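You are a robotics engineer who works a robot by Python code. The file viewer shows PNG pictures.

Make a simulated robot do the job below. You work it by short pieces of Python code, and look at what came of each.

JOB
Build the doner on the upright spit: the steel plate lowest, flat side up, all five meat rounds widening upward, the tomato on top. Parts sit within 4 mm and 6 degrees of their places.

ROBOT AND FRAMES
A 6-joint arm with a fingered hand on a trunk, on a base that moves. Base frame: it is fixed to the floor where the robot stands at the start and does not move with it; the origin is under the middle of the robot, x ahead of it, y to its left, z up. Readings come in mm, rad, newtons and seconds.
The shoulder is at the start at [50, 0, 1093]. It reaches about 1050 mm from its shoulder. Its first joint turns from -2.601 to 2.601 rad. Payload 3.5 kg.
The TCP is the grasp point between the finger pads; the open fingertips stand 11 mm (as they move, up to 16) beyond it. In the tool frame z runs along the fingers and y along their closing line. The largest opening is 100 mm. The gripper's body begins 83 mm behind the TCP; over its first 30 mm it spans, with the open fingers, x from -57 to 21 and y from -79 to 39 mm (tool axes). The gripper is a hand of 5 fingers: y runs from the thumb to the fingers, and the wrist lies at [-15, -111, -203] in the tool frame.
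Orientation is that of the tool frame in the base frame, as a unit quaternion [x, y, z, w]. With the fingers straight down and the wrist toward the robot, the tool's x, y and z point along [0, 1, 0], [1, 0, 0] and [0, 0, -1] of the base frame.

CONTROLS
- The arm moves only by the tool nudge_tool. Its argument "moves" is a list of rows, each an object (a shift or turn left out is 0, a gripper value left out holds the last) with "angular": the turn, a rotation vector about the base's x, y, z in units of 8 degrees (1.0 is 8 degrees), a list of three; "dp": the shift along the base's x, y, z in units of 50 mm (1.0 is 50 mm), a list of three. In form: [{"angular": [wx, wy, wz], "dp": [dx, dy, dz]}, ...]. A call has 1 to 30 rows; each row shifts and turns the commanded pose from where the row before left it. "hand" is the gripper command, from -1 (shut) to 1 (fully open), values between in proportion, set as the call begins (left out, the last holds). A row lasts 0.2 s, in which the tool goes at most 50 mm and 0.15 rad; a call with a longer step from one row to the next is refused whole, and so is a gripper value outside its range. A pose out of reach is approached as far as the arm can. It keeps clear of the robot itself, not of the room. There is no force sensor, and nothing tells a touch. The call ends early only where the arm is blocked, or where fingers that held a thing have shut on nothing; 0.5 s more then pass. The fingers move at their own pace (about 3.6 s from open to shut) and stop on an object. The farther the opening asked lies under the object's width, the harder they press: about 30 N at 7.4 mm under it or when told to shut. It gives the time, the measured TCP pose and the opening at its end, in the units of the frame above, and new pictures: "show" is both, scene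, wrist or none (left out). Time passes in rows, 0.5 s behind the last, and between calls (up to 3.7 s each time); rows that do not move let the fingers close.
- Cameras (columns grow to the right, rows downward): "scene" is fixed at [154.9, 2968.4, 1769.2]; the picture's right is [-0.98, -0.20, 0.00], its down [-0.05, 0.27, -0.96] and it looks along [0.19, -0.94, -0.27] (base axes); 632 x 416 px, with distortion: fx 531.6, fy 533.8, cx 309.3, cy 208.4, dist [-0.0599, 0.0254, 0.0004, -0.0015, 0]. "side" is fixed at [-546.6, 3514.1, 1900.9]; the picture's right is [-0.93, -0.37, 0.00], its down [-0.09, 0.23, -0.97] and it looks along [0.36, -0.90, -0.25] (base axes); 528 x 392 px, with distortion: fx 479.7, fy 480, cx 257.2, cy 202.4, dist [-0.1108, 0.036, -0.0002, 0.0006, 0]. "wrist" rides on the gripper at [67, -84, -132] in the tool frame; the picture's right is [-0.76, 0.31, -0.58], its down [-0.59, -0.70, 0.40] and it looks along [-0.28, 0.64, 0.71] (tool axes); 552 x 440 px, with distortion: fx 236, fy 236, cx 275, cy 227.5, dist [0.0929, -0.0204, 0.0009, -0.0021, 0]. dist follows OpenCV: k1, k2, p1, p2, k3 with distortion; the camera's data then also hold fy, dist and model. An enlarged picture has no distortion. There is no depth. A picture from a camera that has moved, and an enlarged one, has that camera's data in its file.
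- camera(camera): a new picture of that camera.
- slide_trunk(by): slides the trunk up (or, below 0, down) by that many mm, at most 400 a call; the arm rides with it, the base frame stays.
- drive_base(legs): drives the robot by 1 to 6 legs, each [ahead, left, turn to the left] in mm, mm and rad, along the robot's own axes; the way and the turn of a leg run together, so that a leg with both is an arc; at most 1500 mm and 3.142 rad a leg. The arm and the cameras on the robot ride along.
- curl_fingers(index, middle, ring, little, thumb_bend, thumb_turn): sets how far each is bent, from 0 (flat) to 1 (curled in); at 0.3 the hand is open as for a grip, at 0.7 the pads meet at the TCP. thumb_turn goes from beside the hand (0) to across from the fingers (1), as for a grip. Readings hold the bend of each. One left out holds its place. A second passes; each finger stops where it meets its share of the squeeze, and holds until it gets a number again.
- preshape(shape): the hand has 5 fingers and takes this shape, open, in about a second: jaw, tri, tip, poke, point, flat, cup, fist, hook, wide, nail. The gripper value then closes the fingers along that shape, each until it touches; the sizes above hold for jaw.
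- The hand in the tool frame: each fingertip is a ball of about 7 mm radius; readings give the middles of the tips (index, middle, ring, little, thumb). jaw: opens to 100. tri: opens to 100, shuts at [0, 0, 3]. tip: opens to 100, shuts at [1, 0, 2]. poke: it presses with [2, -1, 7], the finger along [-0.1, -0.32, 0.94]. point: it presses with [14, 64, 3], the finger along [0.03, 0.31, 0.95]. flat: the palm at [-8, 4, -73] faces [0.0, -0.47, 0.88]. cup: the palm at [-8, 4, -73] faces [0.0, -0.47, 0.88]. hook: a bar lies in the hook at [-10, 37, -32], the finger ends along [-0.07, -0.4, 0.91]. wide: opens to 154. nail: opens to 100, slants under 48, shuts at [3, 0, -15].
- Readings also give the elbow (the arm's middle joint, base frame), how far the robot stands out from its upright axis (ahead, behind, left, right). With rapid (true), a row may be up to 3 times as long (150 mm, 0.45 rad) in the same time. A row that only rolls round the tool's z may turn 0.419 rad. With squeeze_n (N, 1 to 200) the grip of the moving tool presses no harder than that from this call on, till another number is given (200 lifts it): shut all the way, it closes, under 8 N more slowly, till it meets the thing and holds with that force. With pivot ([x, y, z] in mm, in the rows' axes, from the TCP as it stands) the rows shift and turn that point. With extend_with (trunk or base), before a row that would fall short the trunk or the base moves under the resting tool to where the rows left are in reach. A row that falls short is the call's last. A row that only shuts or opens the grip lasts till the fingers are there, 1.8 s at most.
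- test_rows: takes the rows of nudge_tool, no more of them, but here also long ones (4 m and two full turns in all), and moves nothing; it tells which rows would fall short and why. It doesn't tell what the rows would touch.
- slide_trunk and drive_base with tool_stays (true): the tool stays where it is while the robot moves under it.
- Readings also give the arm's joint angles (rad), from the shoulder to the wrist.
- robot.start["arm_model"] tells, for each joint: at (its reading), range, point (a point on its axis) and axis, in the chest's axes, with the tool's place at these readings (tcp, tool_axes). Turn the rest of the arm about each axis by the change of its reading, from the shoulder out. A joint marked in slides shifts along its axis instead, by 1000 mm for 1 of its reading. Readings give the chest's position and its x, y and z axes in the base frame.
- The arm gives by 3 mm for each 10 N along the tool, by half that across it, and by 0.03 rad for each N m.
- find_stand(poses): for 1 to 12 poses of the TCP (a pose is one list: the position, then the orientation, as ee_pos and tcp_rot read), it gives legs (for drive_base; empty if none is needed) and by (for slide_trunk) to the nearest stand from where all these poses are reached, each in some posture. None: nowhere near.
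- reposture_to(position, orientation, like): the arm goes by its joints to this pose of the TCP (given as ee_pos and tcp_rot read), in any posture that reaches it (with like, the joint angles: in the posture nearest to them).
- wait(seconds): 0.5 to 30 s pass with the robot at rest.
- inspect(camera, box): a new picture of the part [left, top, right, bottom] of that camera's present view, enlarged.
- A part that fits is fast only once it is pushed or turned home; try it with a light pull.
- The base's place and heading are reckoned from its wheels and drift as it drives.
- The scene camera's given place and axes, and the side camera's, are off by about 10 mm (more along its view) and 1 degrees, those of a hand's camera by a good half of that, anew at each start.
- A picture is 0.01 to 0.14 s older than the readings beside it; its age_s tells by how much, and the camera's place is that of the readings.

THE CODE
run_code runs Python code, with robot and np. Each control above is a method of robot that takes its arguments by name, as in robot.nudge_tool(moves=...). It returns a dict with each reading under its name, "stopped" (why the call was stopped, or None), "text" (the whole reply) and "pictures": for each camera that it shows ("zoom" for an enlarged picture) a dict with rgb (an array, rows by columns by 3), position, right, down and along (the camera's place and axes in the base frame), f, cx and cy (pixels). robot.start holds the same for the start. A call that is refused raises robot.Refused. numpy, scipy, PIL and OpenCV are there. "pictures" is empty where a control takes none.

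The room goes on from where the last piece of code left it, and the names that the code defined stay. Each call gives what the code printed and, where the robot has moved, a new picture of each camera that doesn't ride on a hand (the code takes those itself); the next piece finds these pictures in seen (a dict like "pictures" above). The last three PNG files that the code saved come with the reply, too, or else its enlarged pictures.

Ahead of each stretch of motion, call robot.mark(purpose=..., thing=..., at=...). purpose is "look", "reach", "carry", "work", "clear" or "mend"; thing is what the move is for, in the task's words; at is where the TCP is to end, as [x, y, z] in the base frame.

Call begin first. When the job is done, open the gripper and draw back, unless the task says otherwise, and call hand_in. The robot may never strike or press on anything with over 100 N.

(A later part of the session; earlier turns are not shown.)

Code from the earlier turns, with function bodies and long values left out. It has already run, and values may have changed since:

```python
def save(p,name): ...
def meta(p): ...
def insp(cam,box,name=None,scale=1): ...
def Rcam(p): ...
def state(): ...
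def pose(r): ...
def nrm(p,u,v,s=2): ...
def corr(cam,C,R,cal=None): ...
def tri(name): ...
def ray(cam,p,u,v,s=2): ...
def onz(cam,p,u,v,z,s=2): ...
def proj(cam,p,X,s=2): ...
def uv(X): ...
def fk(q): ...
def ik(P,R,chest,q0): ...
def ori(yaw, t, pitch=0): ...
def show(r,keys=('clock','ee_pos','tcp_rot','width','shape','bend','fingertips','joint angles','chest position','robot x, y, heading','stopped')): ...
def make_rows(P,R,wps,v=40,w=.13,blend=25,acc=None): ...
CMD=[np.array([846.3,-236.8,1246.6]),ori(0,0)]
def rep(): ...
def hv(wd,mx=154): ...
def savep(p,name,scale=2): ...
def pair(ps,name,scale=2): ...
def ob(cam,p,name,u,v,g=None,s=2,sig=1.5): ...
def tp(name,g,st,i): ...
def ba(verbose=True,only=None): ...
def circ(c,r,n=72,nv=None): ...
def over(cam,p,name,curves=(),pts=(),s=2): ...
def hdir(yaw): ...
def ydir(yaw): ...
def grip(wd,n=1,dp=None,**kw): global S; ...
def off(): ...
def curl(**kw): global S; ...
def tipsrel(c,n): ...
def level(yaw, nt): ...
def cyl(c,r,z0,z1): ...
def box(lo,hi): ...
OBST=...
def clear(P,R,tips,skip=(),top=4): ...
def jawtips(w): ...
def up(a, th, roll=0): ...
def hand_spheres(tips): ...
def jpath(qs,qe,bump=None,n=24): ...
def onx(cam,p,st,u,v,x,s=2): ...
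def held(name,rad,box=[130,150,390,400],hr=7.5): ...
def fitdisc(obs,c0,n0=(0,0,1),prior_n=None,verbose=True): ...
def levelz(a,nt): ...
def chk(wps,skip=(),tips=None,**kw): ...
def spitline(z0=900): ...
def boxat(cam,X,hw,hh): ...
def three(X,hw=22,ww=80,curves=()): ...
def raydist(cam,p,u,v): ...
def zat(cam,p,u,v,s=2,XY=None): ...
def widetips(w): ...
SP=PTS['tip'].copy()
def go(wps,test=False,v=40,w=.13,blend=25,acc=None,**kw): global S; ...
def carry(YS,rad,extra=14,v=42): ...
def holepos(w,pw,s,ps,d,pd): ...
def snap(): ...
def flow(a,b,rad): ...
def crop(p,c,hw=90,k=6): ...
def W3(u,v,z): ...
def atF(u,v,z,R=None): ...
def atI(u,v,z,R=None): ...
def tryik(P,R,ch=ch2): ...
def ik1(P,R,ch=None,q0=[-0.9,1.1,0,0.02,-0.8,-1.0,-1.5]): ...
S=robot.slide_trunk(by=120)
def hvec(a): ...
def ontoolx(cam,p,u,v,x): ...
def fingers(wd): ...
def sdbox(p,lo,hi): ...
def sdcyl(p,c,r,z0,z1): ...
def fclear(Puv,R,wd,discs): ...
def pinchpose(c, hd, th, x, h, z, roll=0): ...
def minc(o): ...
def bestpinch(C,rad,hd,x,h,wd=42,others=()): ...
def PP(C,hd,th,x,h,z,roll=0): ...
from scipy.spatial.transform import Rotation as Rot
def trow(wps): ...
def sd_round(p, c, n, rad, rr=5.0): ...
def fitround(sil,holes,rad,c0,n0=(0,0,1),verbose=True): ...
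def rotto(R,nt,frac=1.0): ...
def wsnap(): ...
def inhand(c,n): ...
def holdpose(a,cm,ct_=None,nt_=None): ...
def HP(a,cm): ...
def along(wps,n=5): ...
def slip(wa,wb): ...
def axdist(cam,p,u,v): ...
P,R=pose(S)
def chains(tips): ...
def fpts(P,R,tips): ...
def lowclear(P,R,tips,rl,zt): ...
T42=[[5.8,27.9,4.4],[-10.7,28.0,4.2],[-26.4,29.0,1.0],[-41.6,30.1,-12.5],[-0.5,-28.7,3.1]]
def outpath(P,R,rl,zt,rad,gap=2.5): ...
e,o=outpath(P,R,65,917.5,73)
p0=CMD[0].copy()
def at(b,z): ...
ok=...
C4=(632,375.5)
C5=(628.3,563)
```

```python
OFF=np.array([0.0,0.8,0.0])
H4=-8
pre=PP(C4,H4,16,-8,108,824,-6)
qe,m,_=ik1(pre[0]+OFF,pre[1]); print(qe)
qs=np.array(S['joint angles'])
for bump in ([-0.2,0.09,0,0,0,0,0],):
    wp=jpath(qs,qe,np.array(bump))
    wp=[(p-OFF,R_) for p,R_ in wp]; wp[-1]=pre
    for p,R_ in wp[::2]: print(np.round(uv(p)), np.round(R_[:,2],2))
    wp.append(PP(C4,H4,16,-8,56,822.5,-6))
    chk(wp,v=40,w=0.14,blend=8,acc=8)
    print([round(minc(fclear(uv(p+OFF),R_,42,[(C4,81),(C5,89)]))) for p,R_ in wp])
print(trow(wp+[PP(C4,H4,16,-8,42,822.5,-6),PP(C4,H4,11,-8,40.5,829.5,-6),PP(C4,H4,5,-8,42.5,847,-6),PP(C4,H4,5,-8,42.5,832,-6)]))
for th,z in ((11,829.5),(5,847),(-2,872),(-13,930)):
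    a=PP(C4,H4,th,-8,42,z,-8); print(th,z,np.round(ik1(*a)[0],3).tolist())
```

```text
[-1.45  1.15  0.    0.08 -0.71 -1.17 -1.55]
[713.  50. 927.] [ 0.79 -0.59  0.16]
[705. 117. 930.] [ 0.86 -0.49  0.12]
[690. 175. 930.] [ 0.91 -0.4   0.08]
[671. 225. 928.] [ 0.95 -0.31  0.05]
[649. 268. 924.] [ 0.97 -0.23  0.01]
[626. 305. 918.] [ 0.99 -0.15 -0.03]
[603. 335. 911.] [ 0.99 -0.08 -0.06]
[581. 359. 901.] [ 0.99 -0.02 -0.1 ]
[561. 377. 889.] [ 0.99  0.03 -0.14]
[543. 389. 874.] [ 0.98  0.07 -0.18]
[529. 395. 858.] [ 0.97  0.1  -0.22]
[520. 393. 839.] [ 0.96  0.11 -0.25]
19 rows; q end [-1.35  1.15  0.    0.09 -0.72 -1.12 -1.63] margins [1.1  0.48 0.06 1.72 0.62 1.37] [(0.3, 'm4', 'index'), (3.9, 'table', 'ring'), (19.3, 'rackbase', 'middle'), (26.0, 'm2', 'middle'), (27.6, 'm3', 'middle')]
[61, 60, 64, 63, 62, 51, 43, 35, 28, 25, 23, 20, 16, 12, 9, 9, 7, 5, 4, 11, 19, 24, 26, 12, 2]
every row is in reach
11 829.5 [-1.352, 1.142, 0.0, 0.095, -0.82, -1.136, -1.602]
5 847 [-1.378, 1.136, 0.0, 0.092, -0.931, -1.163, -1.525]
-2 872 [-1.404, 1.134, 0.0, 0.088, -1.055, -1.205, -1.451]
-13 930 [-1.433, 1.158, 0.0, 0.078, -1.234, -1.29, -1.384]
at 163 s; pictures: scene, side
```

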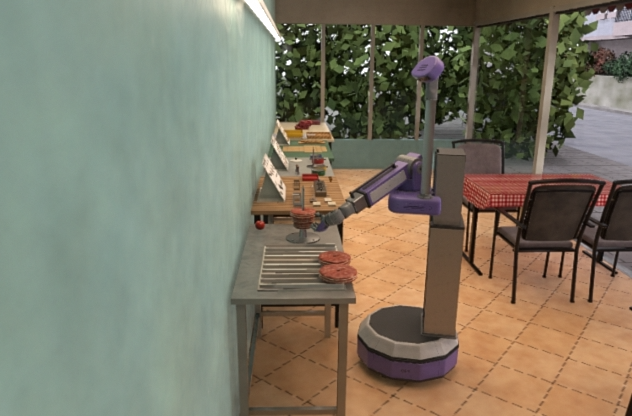

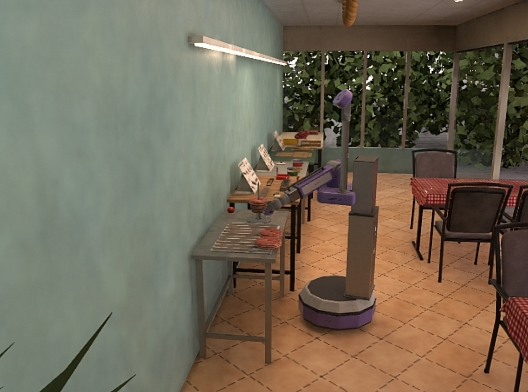

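```python
def dense(wps,n=8):
    p,R=CMD; out=[]
    for p2,R2 in wps:
        rv=Rot.from_matrix(R2@R.T).as_rotvec()
        for t in np.linspace(0,1,n+1)[1:]: out.append((p+(p2-p)*t,Rot.from_rotvec(rv*t).as_matrix()@R))
        p,R=p2,R2
    return out
wps=[(W3(630,150,905),up(13.3-38,3,-7)),(W3(515,325,845),up(13.3-18,14,-6)),PP(C4,H4,16,-8,108,823,-6)]
along(wps)
print([round(minc(fclear(uv(p+OFF),R_,42,[(C4,81),(C5,89)]))) for p,R_ in dense(wps)])
chk(wps,v=40,w=0.14,blend=30,acc=8)
go(wps,test=True,v=40,w=0.14,blend=30,acc=8)
```

```text
min [-1.449, 1.145, 0.0, 0.012, -1.098, -1.379, -1.552] max [-0.819, 1.176, 0.0, 0.076, -0.712, -1.171, -1.364]
[58, 55, 50, 47, 47, 47, 43, 43, 43, 41, 35, 22, 15, 15, 23, 31, 29, 28, 27, 23, 20, 16, 14, 12]
16 rows; q end [-1.45  1.14  0.    0.08 -0.71 -1.17 -1.55] margins [1.12 0.48 0.01 1.72 0.62 1.45] [(11.1, 'm4', 'thumb'), (26.0, 'm2', 'middle'), (27.6, 'm3', 'middle'), (34.7, 'm1', 'middle'), (36.7, 'table', 'middle')]
16 NOT MOVED every row is in reach
fingertips at the last pose, as now bent (base frame): [[419.0, 484.0, 795.0], [417.0, 501.0, 794.0], [412.0, 517.0, 792.0], [397.0, 530.0, 793.0], [432.0, 497.0, 850.0]]
at 163 s; pictures: scene, side
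```

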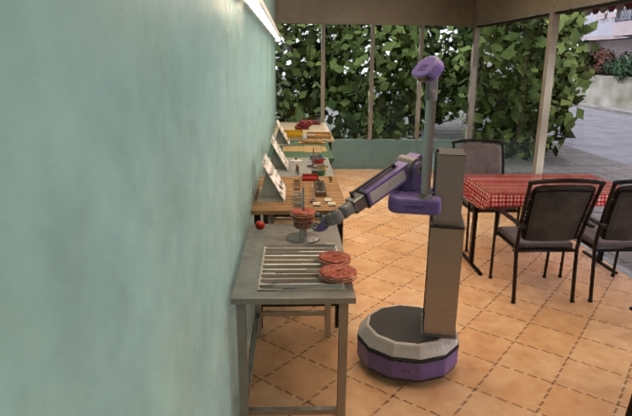

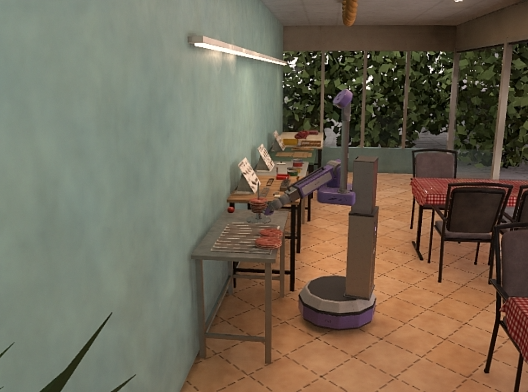

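```python
robot.mark(purpose='reach',thing='fourth meat round',at=[float(x) for x in PP(C4,H4,16,-8,42,822.5,-6)[0]])
wps[1]=(W3(515,325,850),wps[1][1])
ok=go(wps,v=40,w=0.14,blend=30,acc=8)
P,R=pose(S); print(uv(P))
for t in S['fingertips']: print(np.round(uv(P+R@np.array(t)),1))
w,s,d=three(W3(570,380,820),hw=36,ww=110,curves=[circ(P+R@np.array(t),7) for t in S['fingertips']]+[circ(W3(*C4,839.2),8)])
```

```text
t 167.5 pos [421.5 494.  822.8] err [-0.34  1.9  -0.2 ] [ 0.23  0.18 -0.16] w 42.1 q [-1.447, 1.147, 0.0, 0.077, -0.71, -1.168, -1.55] chest [142.0, 2.1, 1214.0]
  tips [[6.5, 28.3, 4.1], [-11.1, 28.2, 4.5], [-27.3, 29.6, 1.1], [-41.9, 29.4, -11.8], [0.6, -28.6, 3.6]] [0.53, 0.53, 0.53, 0.53, 0.53, 1.0]
[523.86 383.76 822.8 ]
[518.9 375.1 795.2]
[521.3 392.4 793.5]
[519.4 408.8 791.6]
[508.9 425.  794. ]
[535.5 384.4 849.2]
at 168 s; pictures: scene, side, a.png, b.png, c.png
```

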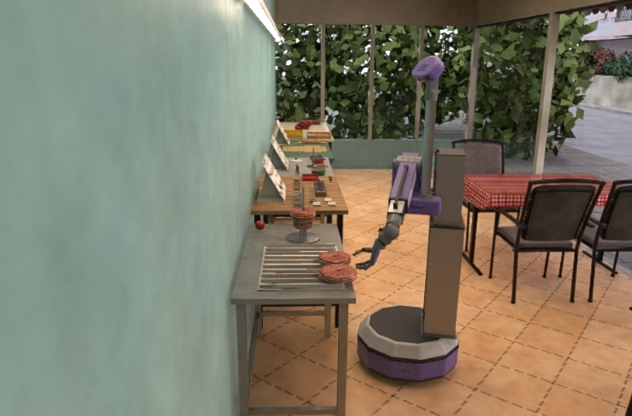

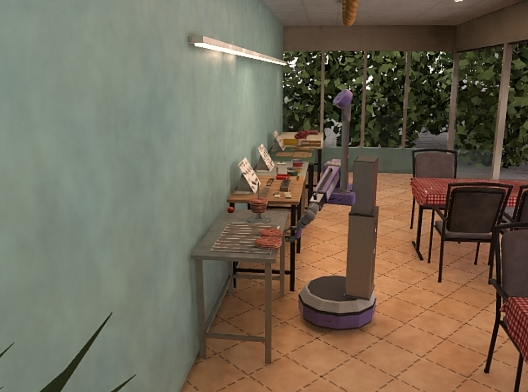

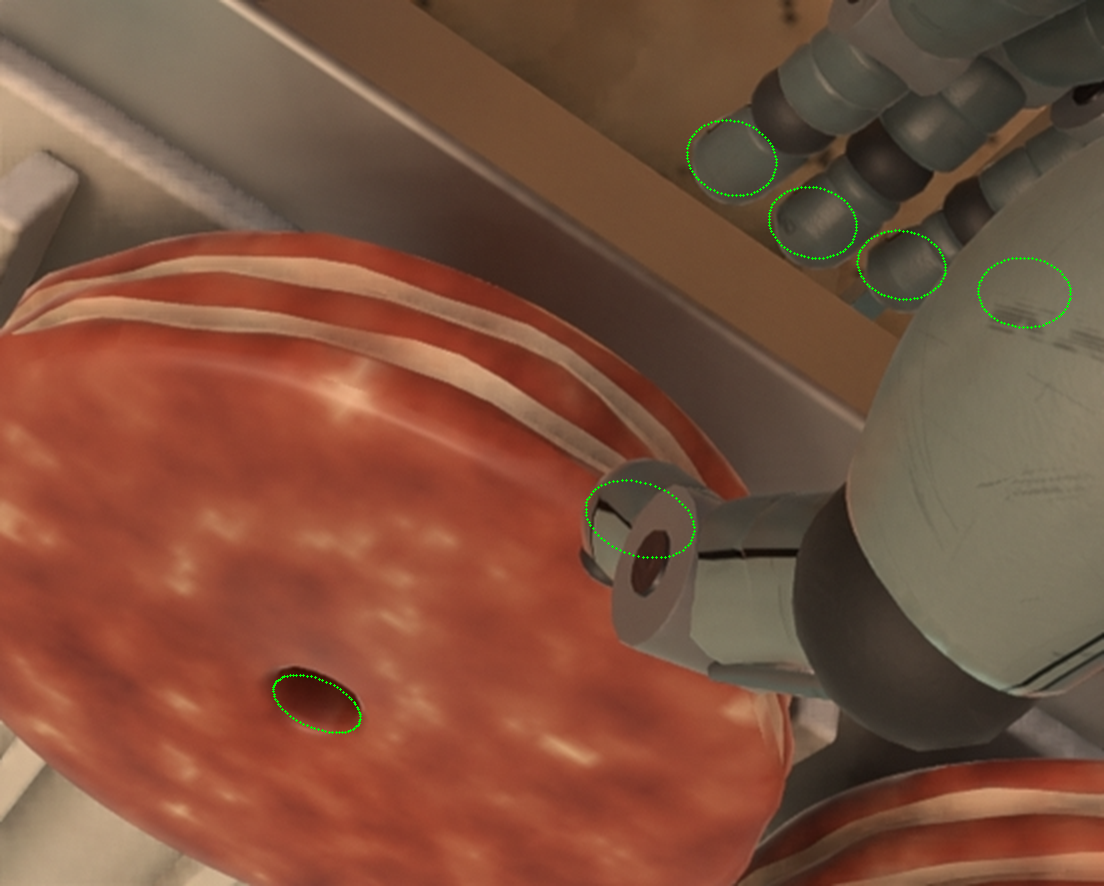

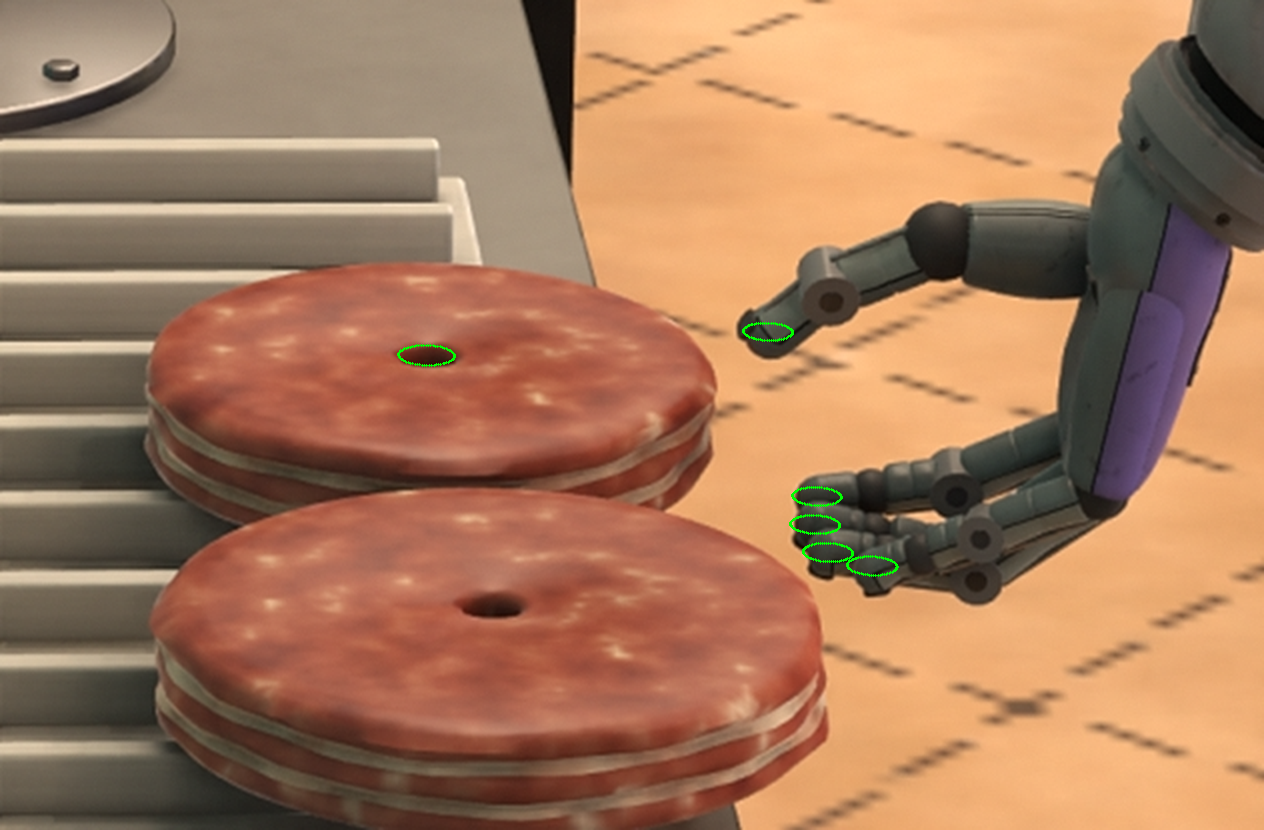

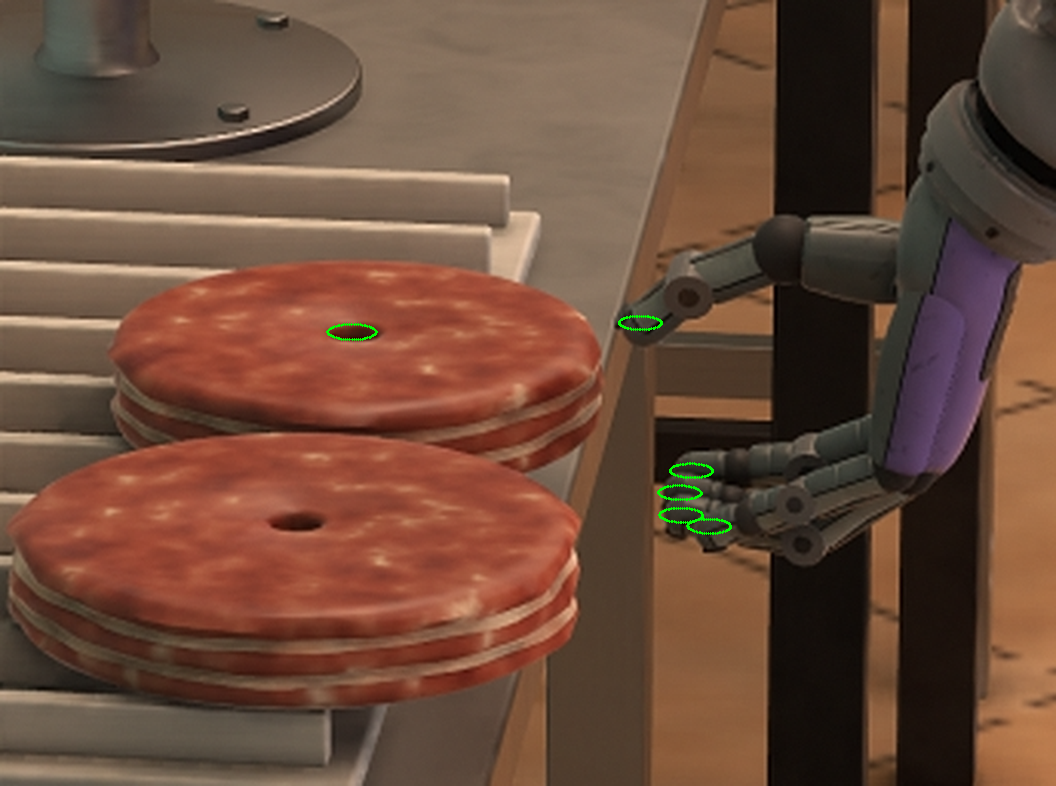

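```python
ok=go([PP(C4,H4,16,-8,88,824.3,-6),PP(C4,H4,16,-8,42,822.8,-6)],v=12,acc=3,blend=5)
if ok:
    ok=go([PP(C4,H4,11,-8,40.5,830,-6),PP(C4,H4,4,-8,42.5,847,-6)],v=7,w=0.06,blend=2)
if ok:
    grip(20,n=1)
P,R=pose(S); print(uv(P))
w,s,d=three(W3(615,378,840),hw=45,ww=150,curves=[circ(P+R@np.array(t),7) for t in S['fingertips']])
```

```text
t 169.6 pos [487.3 498.3 821.6] err [-0.26  0.1  -1.2 ] [ 0.23  0.18 -0.16] w 41.5 q [-1.325, 1.159, 0.0, 0.093, -0.717, -1.103, -1.653] chest [142.1, 2.1, 1214.1]
  tips [[6.5, 28.3, 4.1], [-11.1, 28.2, 4.5], [-27.3, 29.6, 1.1], [-41.9, 29.4, -11.8], [0.6, -28.6, 3.6]] [0.53, 0.54, 0.53, 0.53, 0.53, 1.0]
t 171.3 pos [487.  498.8 844.9] err [-0.06  0.65 -2.1 ] [ 0.08  0.3  -0.13] w 40.0 q [-1.381, 1.129, 0.0, 0.089, -0.951, -1.141, -1.477] chest [142.3, 2.4, 1214.0]
  tips [[5.4, 29.7, 4.2], [-11.3, 28.4, 3.8], [-27.3, 29.6, 1.1], [-41.9, 29.4, -11.8], [0.6, -28.6, 3.6]] [0.51, 0.52, 0.53, 0.53, 0.53, 1.0]
t 172.6 pos [487.1 498.7 845.2] err [ 0.04  0.55 -1.8 ] [-0.04  0.4  -0.13] w 29.5 q [-1.379, 1.131, 0.0, 0.089, -0.946, -1.143, -1.482] chest [142.2, 2.4, 1214.0]
  tips [[5.1, 26.5, 4.8], [-10.9, 25.5, 4.1], [-27.7, 23.7, -0.4], [-42.4, 22.5, -11.4], [1.2, -15.6, 0.9]] [0.55, 0.56, 0.58, 0.59, 0.6, 1.0]
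[588.78 373.24 845.2 ]
at 173 s; pictures: scene, side, a.png, b.png, c.png
```

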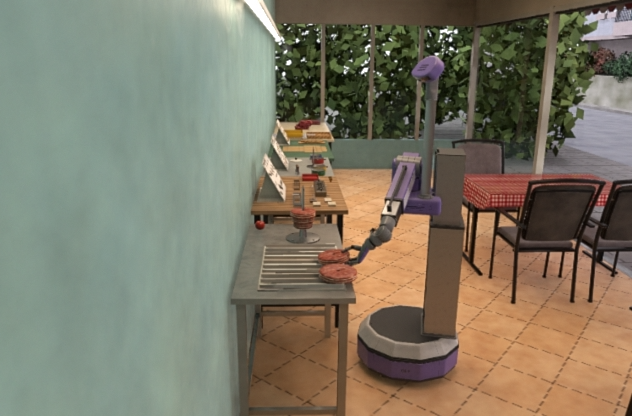

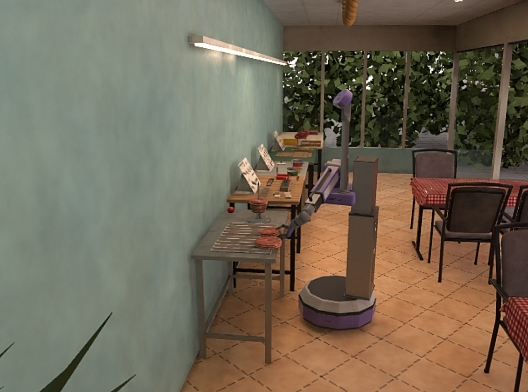

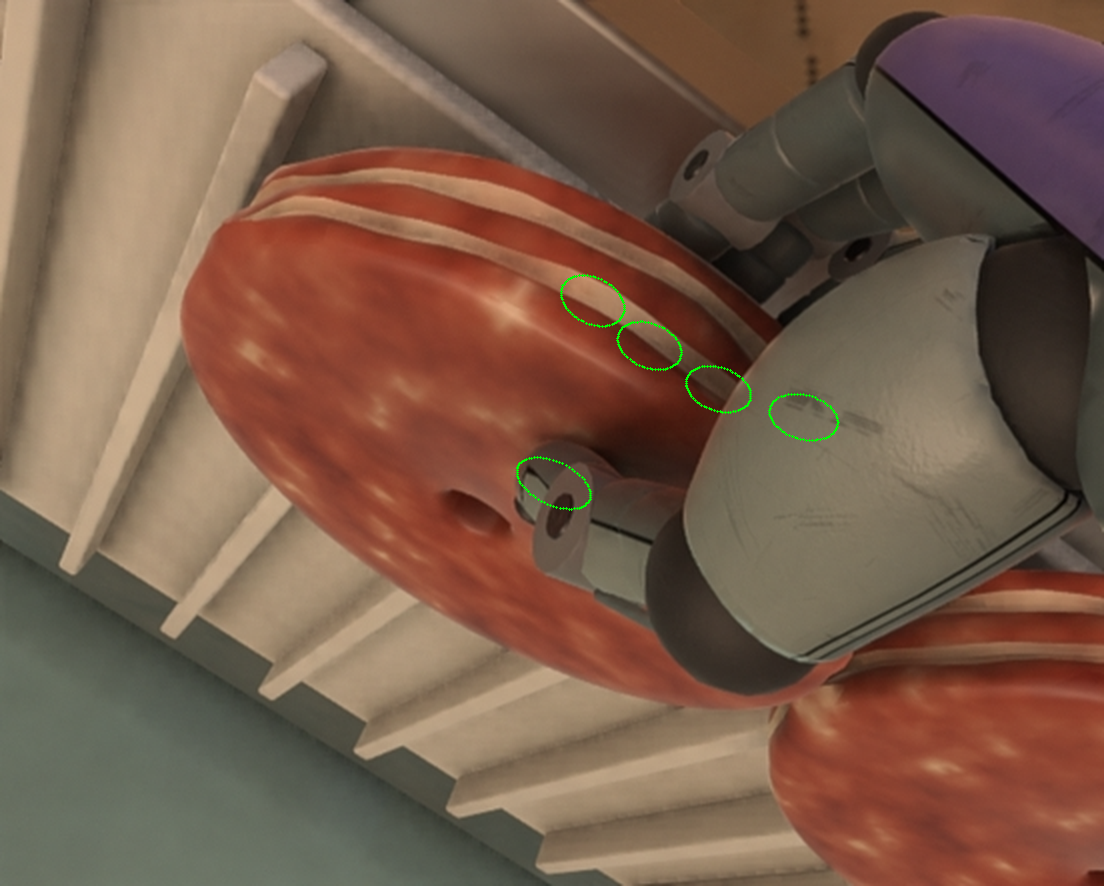

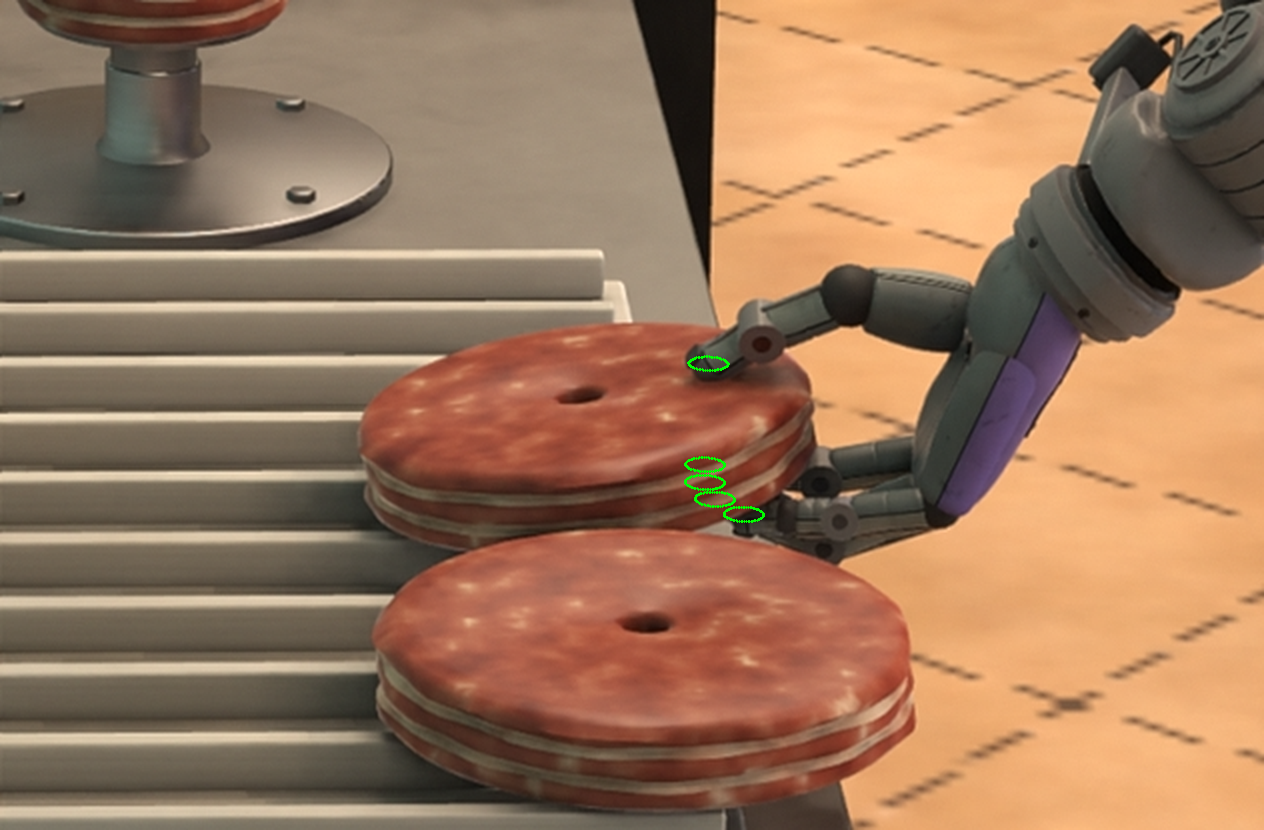

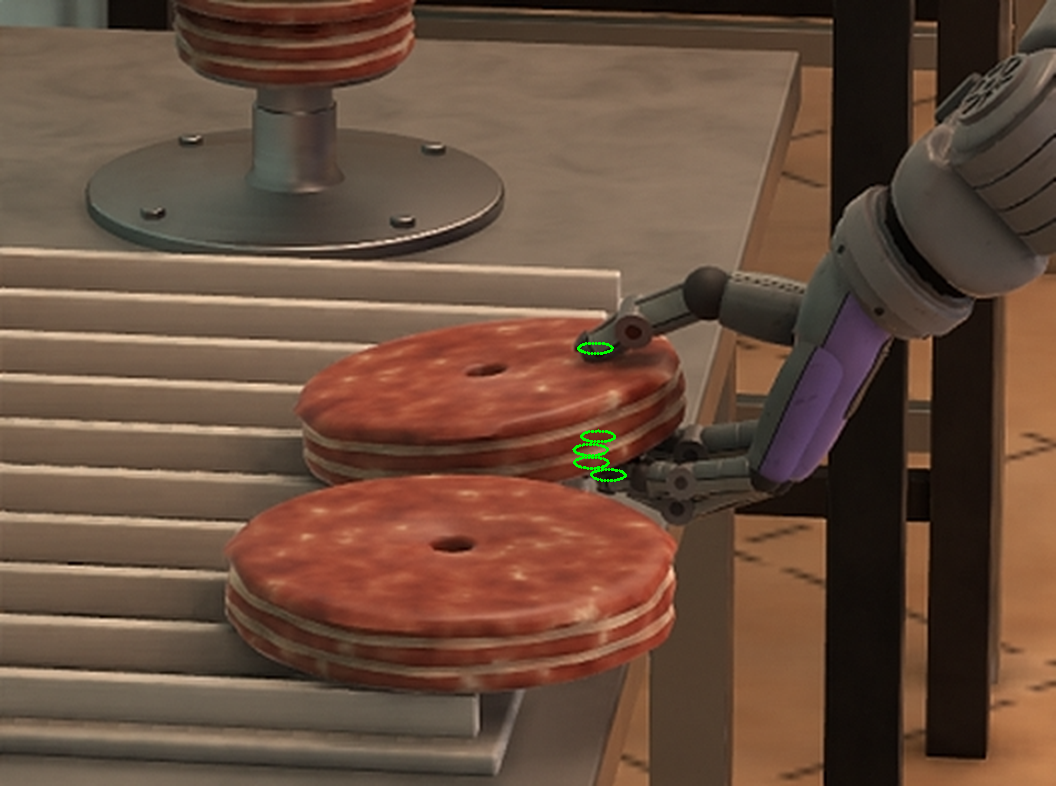

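```python
sil=[('wrist',w,[(181,315),(205,400),(280,492),(400,587),(520,653),(620,695),(720,709),(320,156),(400,147),(500,160),(600,195),(700,257),(760,305)]),
     ('scene',s,[(361,465),(400,377),(480,342),(560,326),(660,322),(813,415),(400,530),(450,547)]),
     ('side',d,[(300,435),(340,360),(420,332),(500,320),(560,318),(684,385),(330,479)])]
c,n=fitround(sil,[('wrist',w,(477,513)),('scene',s,(580,395)),('side',d,(486,370))],81,W3(635,375,835))
ct,nt=inhand(c,n)
wa=wsnap()
robot.mark(purpose='carry',thing='fourth meat round',at=[float(x) for x in np.array([SP[0],SP[1],1005])-48*hvec(-41)])
ok=go([PP(C4,H4,-4,-8,42.5,875,-7)],v=7,acc=3,w=0.05)
wb=wsnap()
P,R=pose(S)
c=P+R@ct; n=R@nt
w,s,d=three(c,hw=45,ww=150,curves=[circ(c+15.2*n,8,nv=n),circ(c+12*n,81,nv=n),circ(c-12*n,81,nv=n)])
```

```text
mid [531.18 510.42 834.16] n [0.138, -0.004, 0.99] tilt 8.0 res [-0.8, -0.2, -0.4, -0.7, -1.1, -0.2, -1.1, -0.2, -0.8, -0.3, 0.2, -0.2, -0.2, 0.0, -0.1, 0.8, 0.5, -0.3, 0.3, -1.3, -0.8, 0.5, -0.3, 0.4, -0.1, -0.7, -0.0, -2.1, 0.8, -0.3, 1.1, -0.5, -0.0, -0.1, -1.0, -0.2, -0.6]
tool [-8.45  6.7  45.67] [0.121, -0.991, 0.061] roll 6.9 droop 3.5 uv n [ 0.13 -0.04  0.99]
[[-20.5, 42.7], [-21.5, 40.3], [-22.0, 48.0], [-23.2, 64.2], [20.5, 46.6]]
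t 174.3 pos [487.6 499.4 873.9] err [ 0.54  1.25 -1.1 ] [0.07 0.48 0.03] w 27.7 q [-1.408, 1.131, 0.0, 0.087, -1.086, -1.201, -1.417] chest [142.4, 2.5, 1214.0]
  tips [[5.3, 24.5, 3.7], [-11.5, 23.6, 4.1], [-28.0, 21.7, 1.0], [-43.1, 21.7, -11.3], [1.2, -17.3, 1.4]] [0.55, 0.56, 0.58, 0.6, 0.6, 1.0]
at 174 s; pictures: scene, side, a.png, b.png, c.png
```

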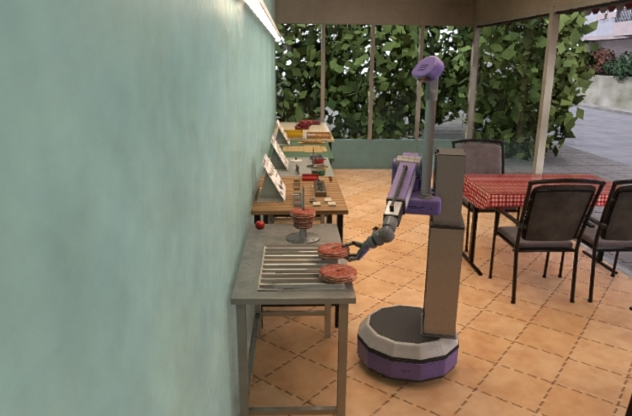

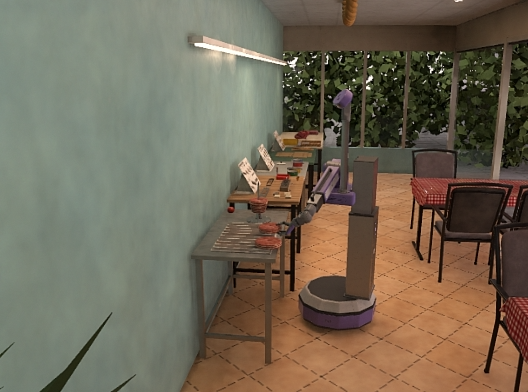

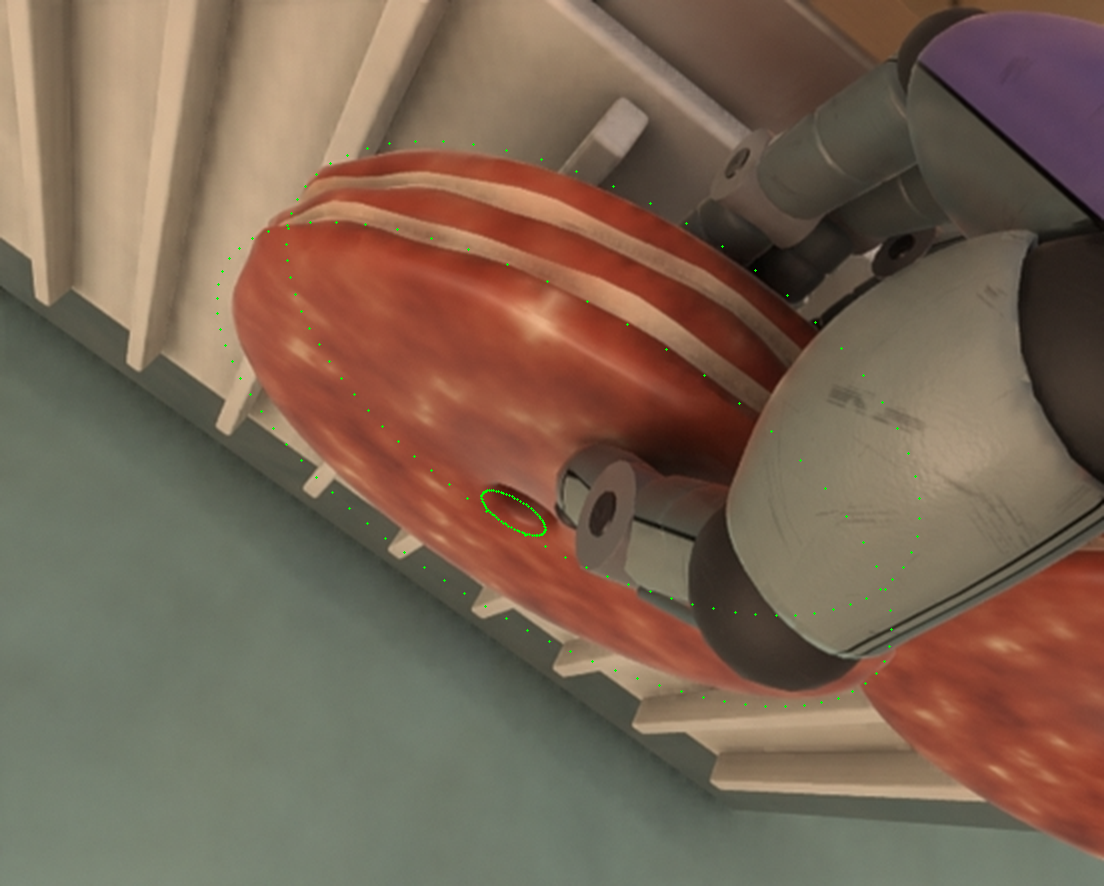

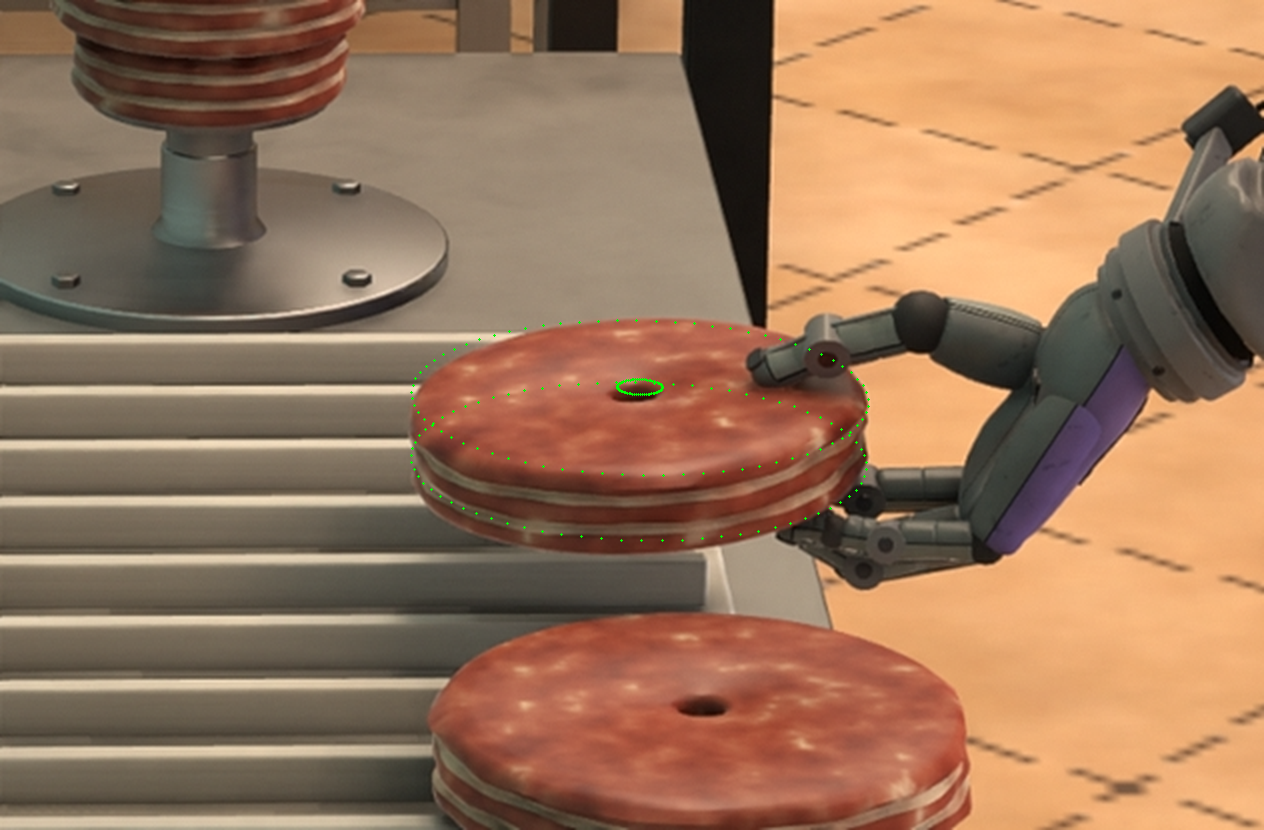

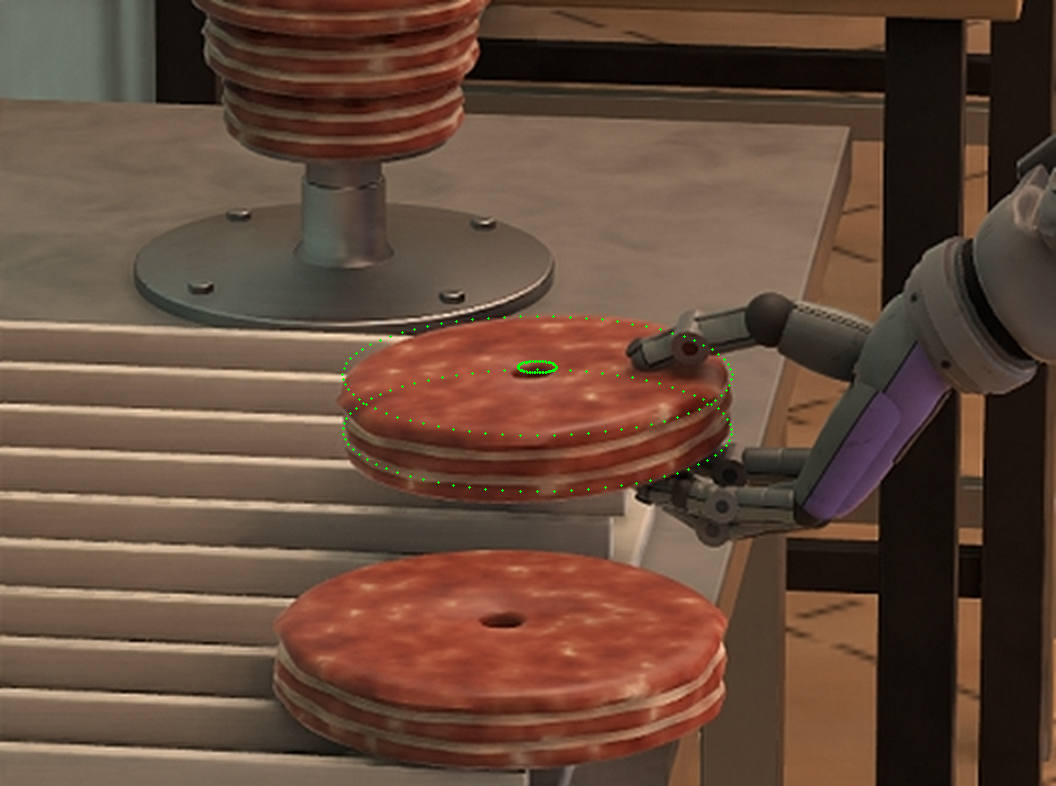

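```python
sil=[('wrist',w,[(233,300),(260,384),(330,470),(420,544),(520,609),(620,655),(720,686),(380,154),(450,150),(540,168),(640,206),(720,254),(790,302)]),
     ('scene',s,[(412,445),(450,364),(520,333),(600,321),(680,320),(760,329),(866,425),(460,528),(540,549),(620,553),(700,547)]),
     ('side',d,[(346,420),(390,349),(460,326),(540,317),(620,320),(732,405),(400,484),(470,498),(540,500),(600,493)])]
c,n=fitround(sil,[('wrist',w,(519,509)),('scene',s,(636,390)),('side',d,(534,369))],81,c,n)
ct,nt=inhand(c,n)
OFF=np.array([2.2,1.2,-0.5])
top=np.array([SP[0],SP[1],1125.])
wps=[HP(2,c+[25,-20,55]),HP(-26,[772,250,1136]),HP(-41,top)]
for p_,R_ in wps: print(np.round(ik1(p_,R_)[0],3).tolist())
along(wps)
chk(wps,skip=('m4',),v=32,w=0.08,blend=35,acc=6)
go(wps,test=True,v=32,w=0.08,blend=35,acc=6)
```

```text
mid [532.58 511.83 867.36] n [0.072, 0.011, 0.997] tilt 4.2 res [-1.7, -0.5, 0.2, -0.1, -0.5, -1.8, -2.8, -1.3, -0.8, -0.4, 0.3, 0.3, 1.1, -0.0, -0.1, 1.2, 0.3, -0.6, -1.2, -0.6, 0.2, 0.1, -0.1, 0.0, -1.1, -0.8, 0.2, -0.2, -1.2, -0.1, -2.3, -0.8, 0.2, 0.2, 0.4, -0.4, 0.5, -0.8, 0.4, -1.6, -0.7, 0.4, -1.9]
tool [-9.27  8.3  45.45] [0.115, -0.984, 0.134] roll 6.6 droop 7.7 uv n [ 0.07 -0.01  1.  ]
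[[-19.9, 42.7], [-20.9, 38.9], [-21.3, 45.3], [-24.7, 62.7], [20.5, 47.8]]
[-1.374, 1.185, 0.0, 0.07, -1.137, -1.261, -1.425]
[-0.826, 1.584, 0.0, 0.036, -1.052, -1.394, -1.818]
[-0.628, 1.562, 0.0, 0.012, -1.06, -1.438, -1.768]
min [-1.399, 1.138, 0.0, 0.014, -1.138, -1.437, -1.818] max [-0.627, 1.583, 0.0, 0.085, -1.052, -1.213, -1.414]
23 rows; q end [-0.63  1.56  0.    0.01 -1.06 -1.44 -1.77] margins [1.16 0.46 0.01 1.74 0.57 1.2 ] [(27.6, 'spit', 'middle'), (34.8, 'rib6', 'ring'), (37.5, 'table', 'middle'), (43.0, 'rib5', 'index'), (44.8, 'rackbase', 'middle')]
23 NOT MOVED every row is in reach
fingertips at the last pose, as now bent (base frame): [[736.0, 119.0, 1105.0], [747.0, 131.0, 1104.0], [755.0, 146.0, 1104.0], [757.0, 165.0, 1102.0], [736.0, 131.0, 1146.0]]
at 174 s; pictures: scene, side
```

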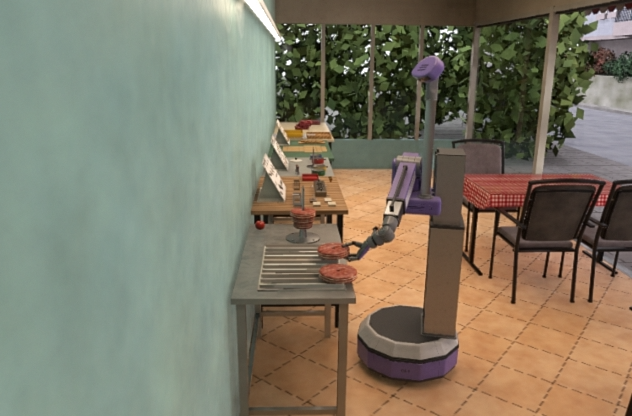

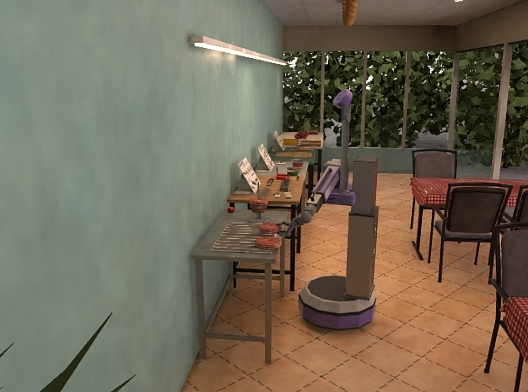

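```python
wps[-1]=HP(-42,top)
wa=wb
ok=go(wps,v=32,w=0.08,blend=35,acc=6)
wb=wsnap(); slip(wa,wb)
P,R=pose(S)
c=P+R@ct; n=R@nt; print(c,n)
w,s,d=three(c-[0,0,10],hw=34,ww=130,curves=[circ(c+12*n,81,nv=n),circ(c-12*n,81,nv=n),spitline()])
```

```text
t 180.1 pos [ 736.8  130.2 1129.7] err [0.58 1.51 1.06] [ 0.37 -0.    0.35] w 27.4 q [-0.632, 1.567, 0.0, 0.016, -1.056, -1.454, -1.758] chest [144.6, 1.8, 1213.6]
  tips [[7.1, 24.2, 4.2], [-9.9, 24.2, 3.6], [-27.2, 22.1, 0.7], [-42.2, 22.9, -11.3], [1.2, -17.0, 1.0]] [0.56, 0.56, 0.57, 0.59, 0.6, 1.0]
slip px median [-1.9   2.74] n 25
[ 776.86  105.61 1126.4 ] [ 0.   -0.01  1.  ]
at 180 s; pictures: scene, side, a.png, b.png, c.png
```

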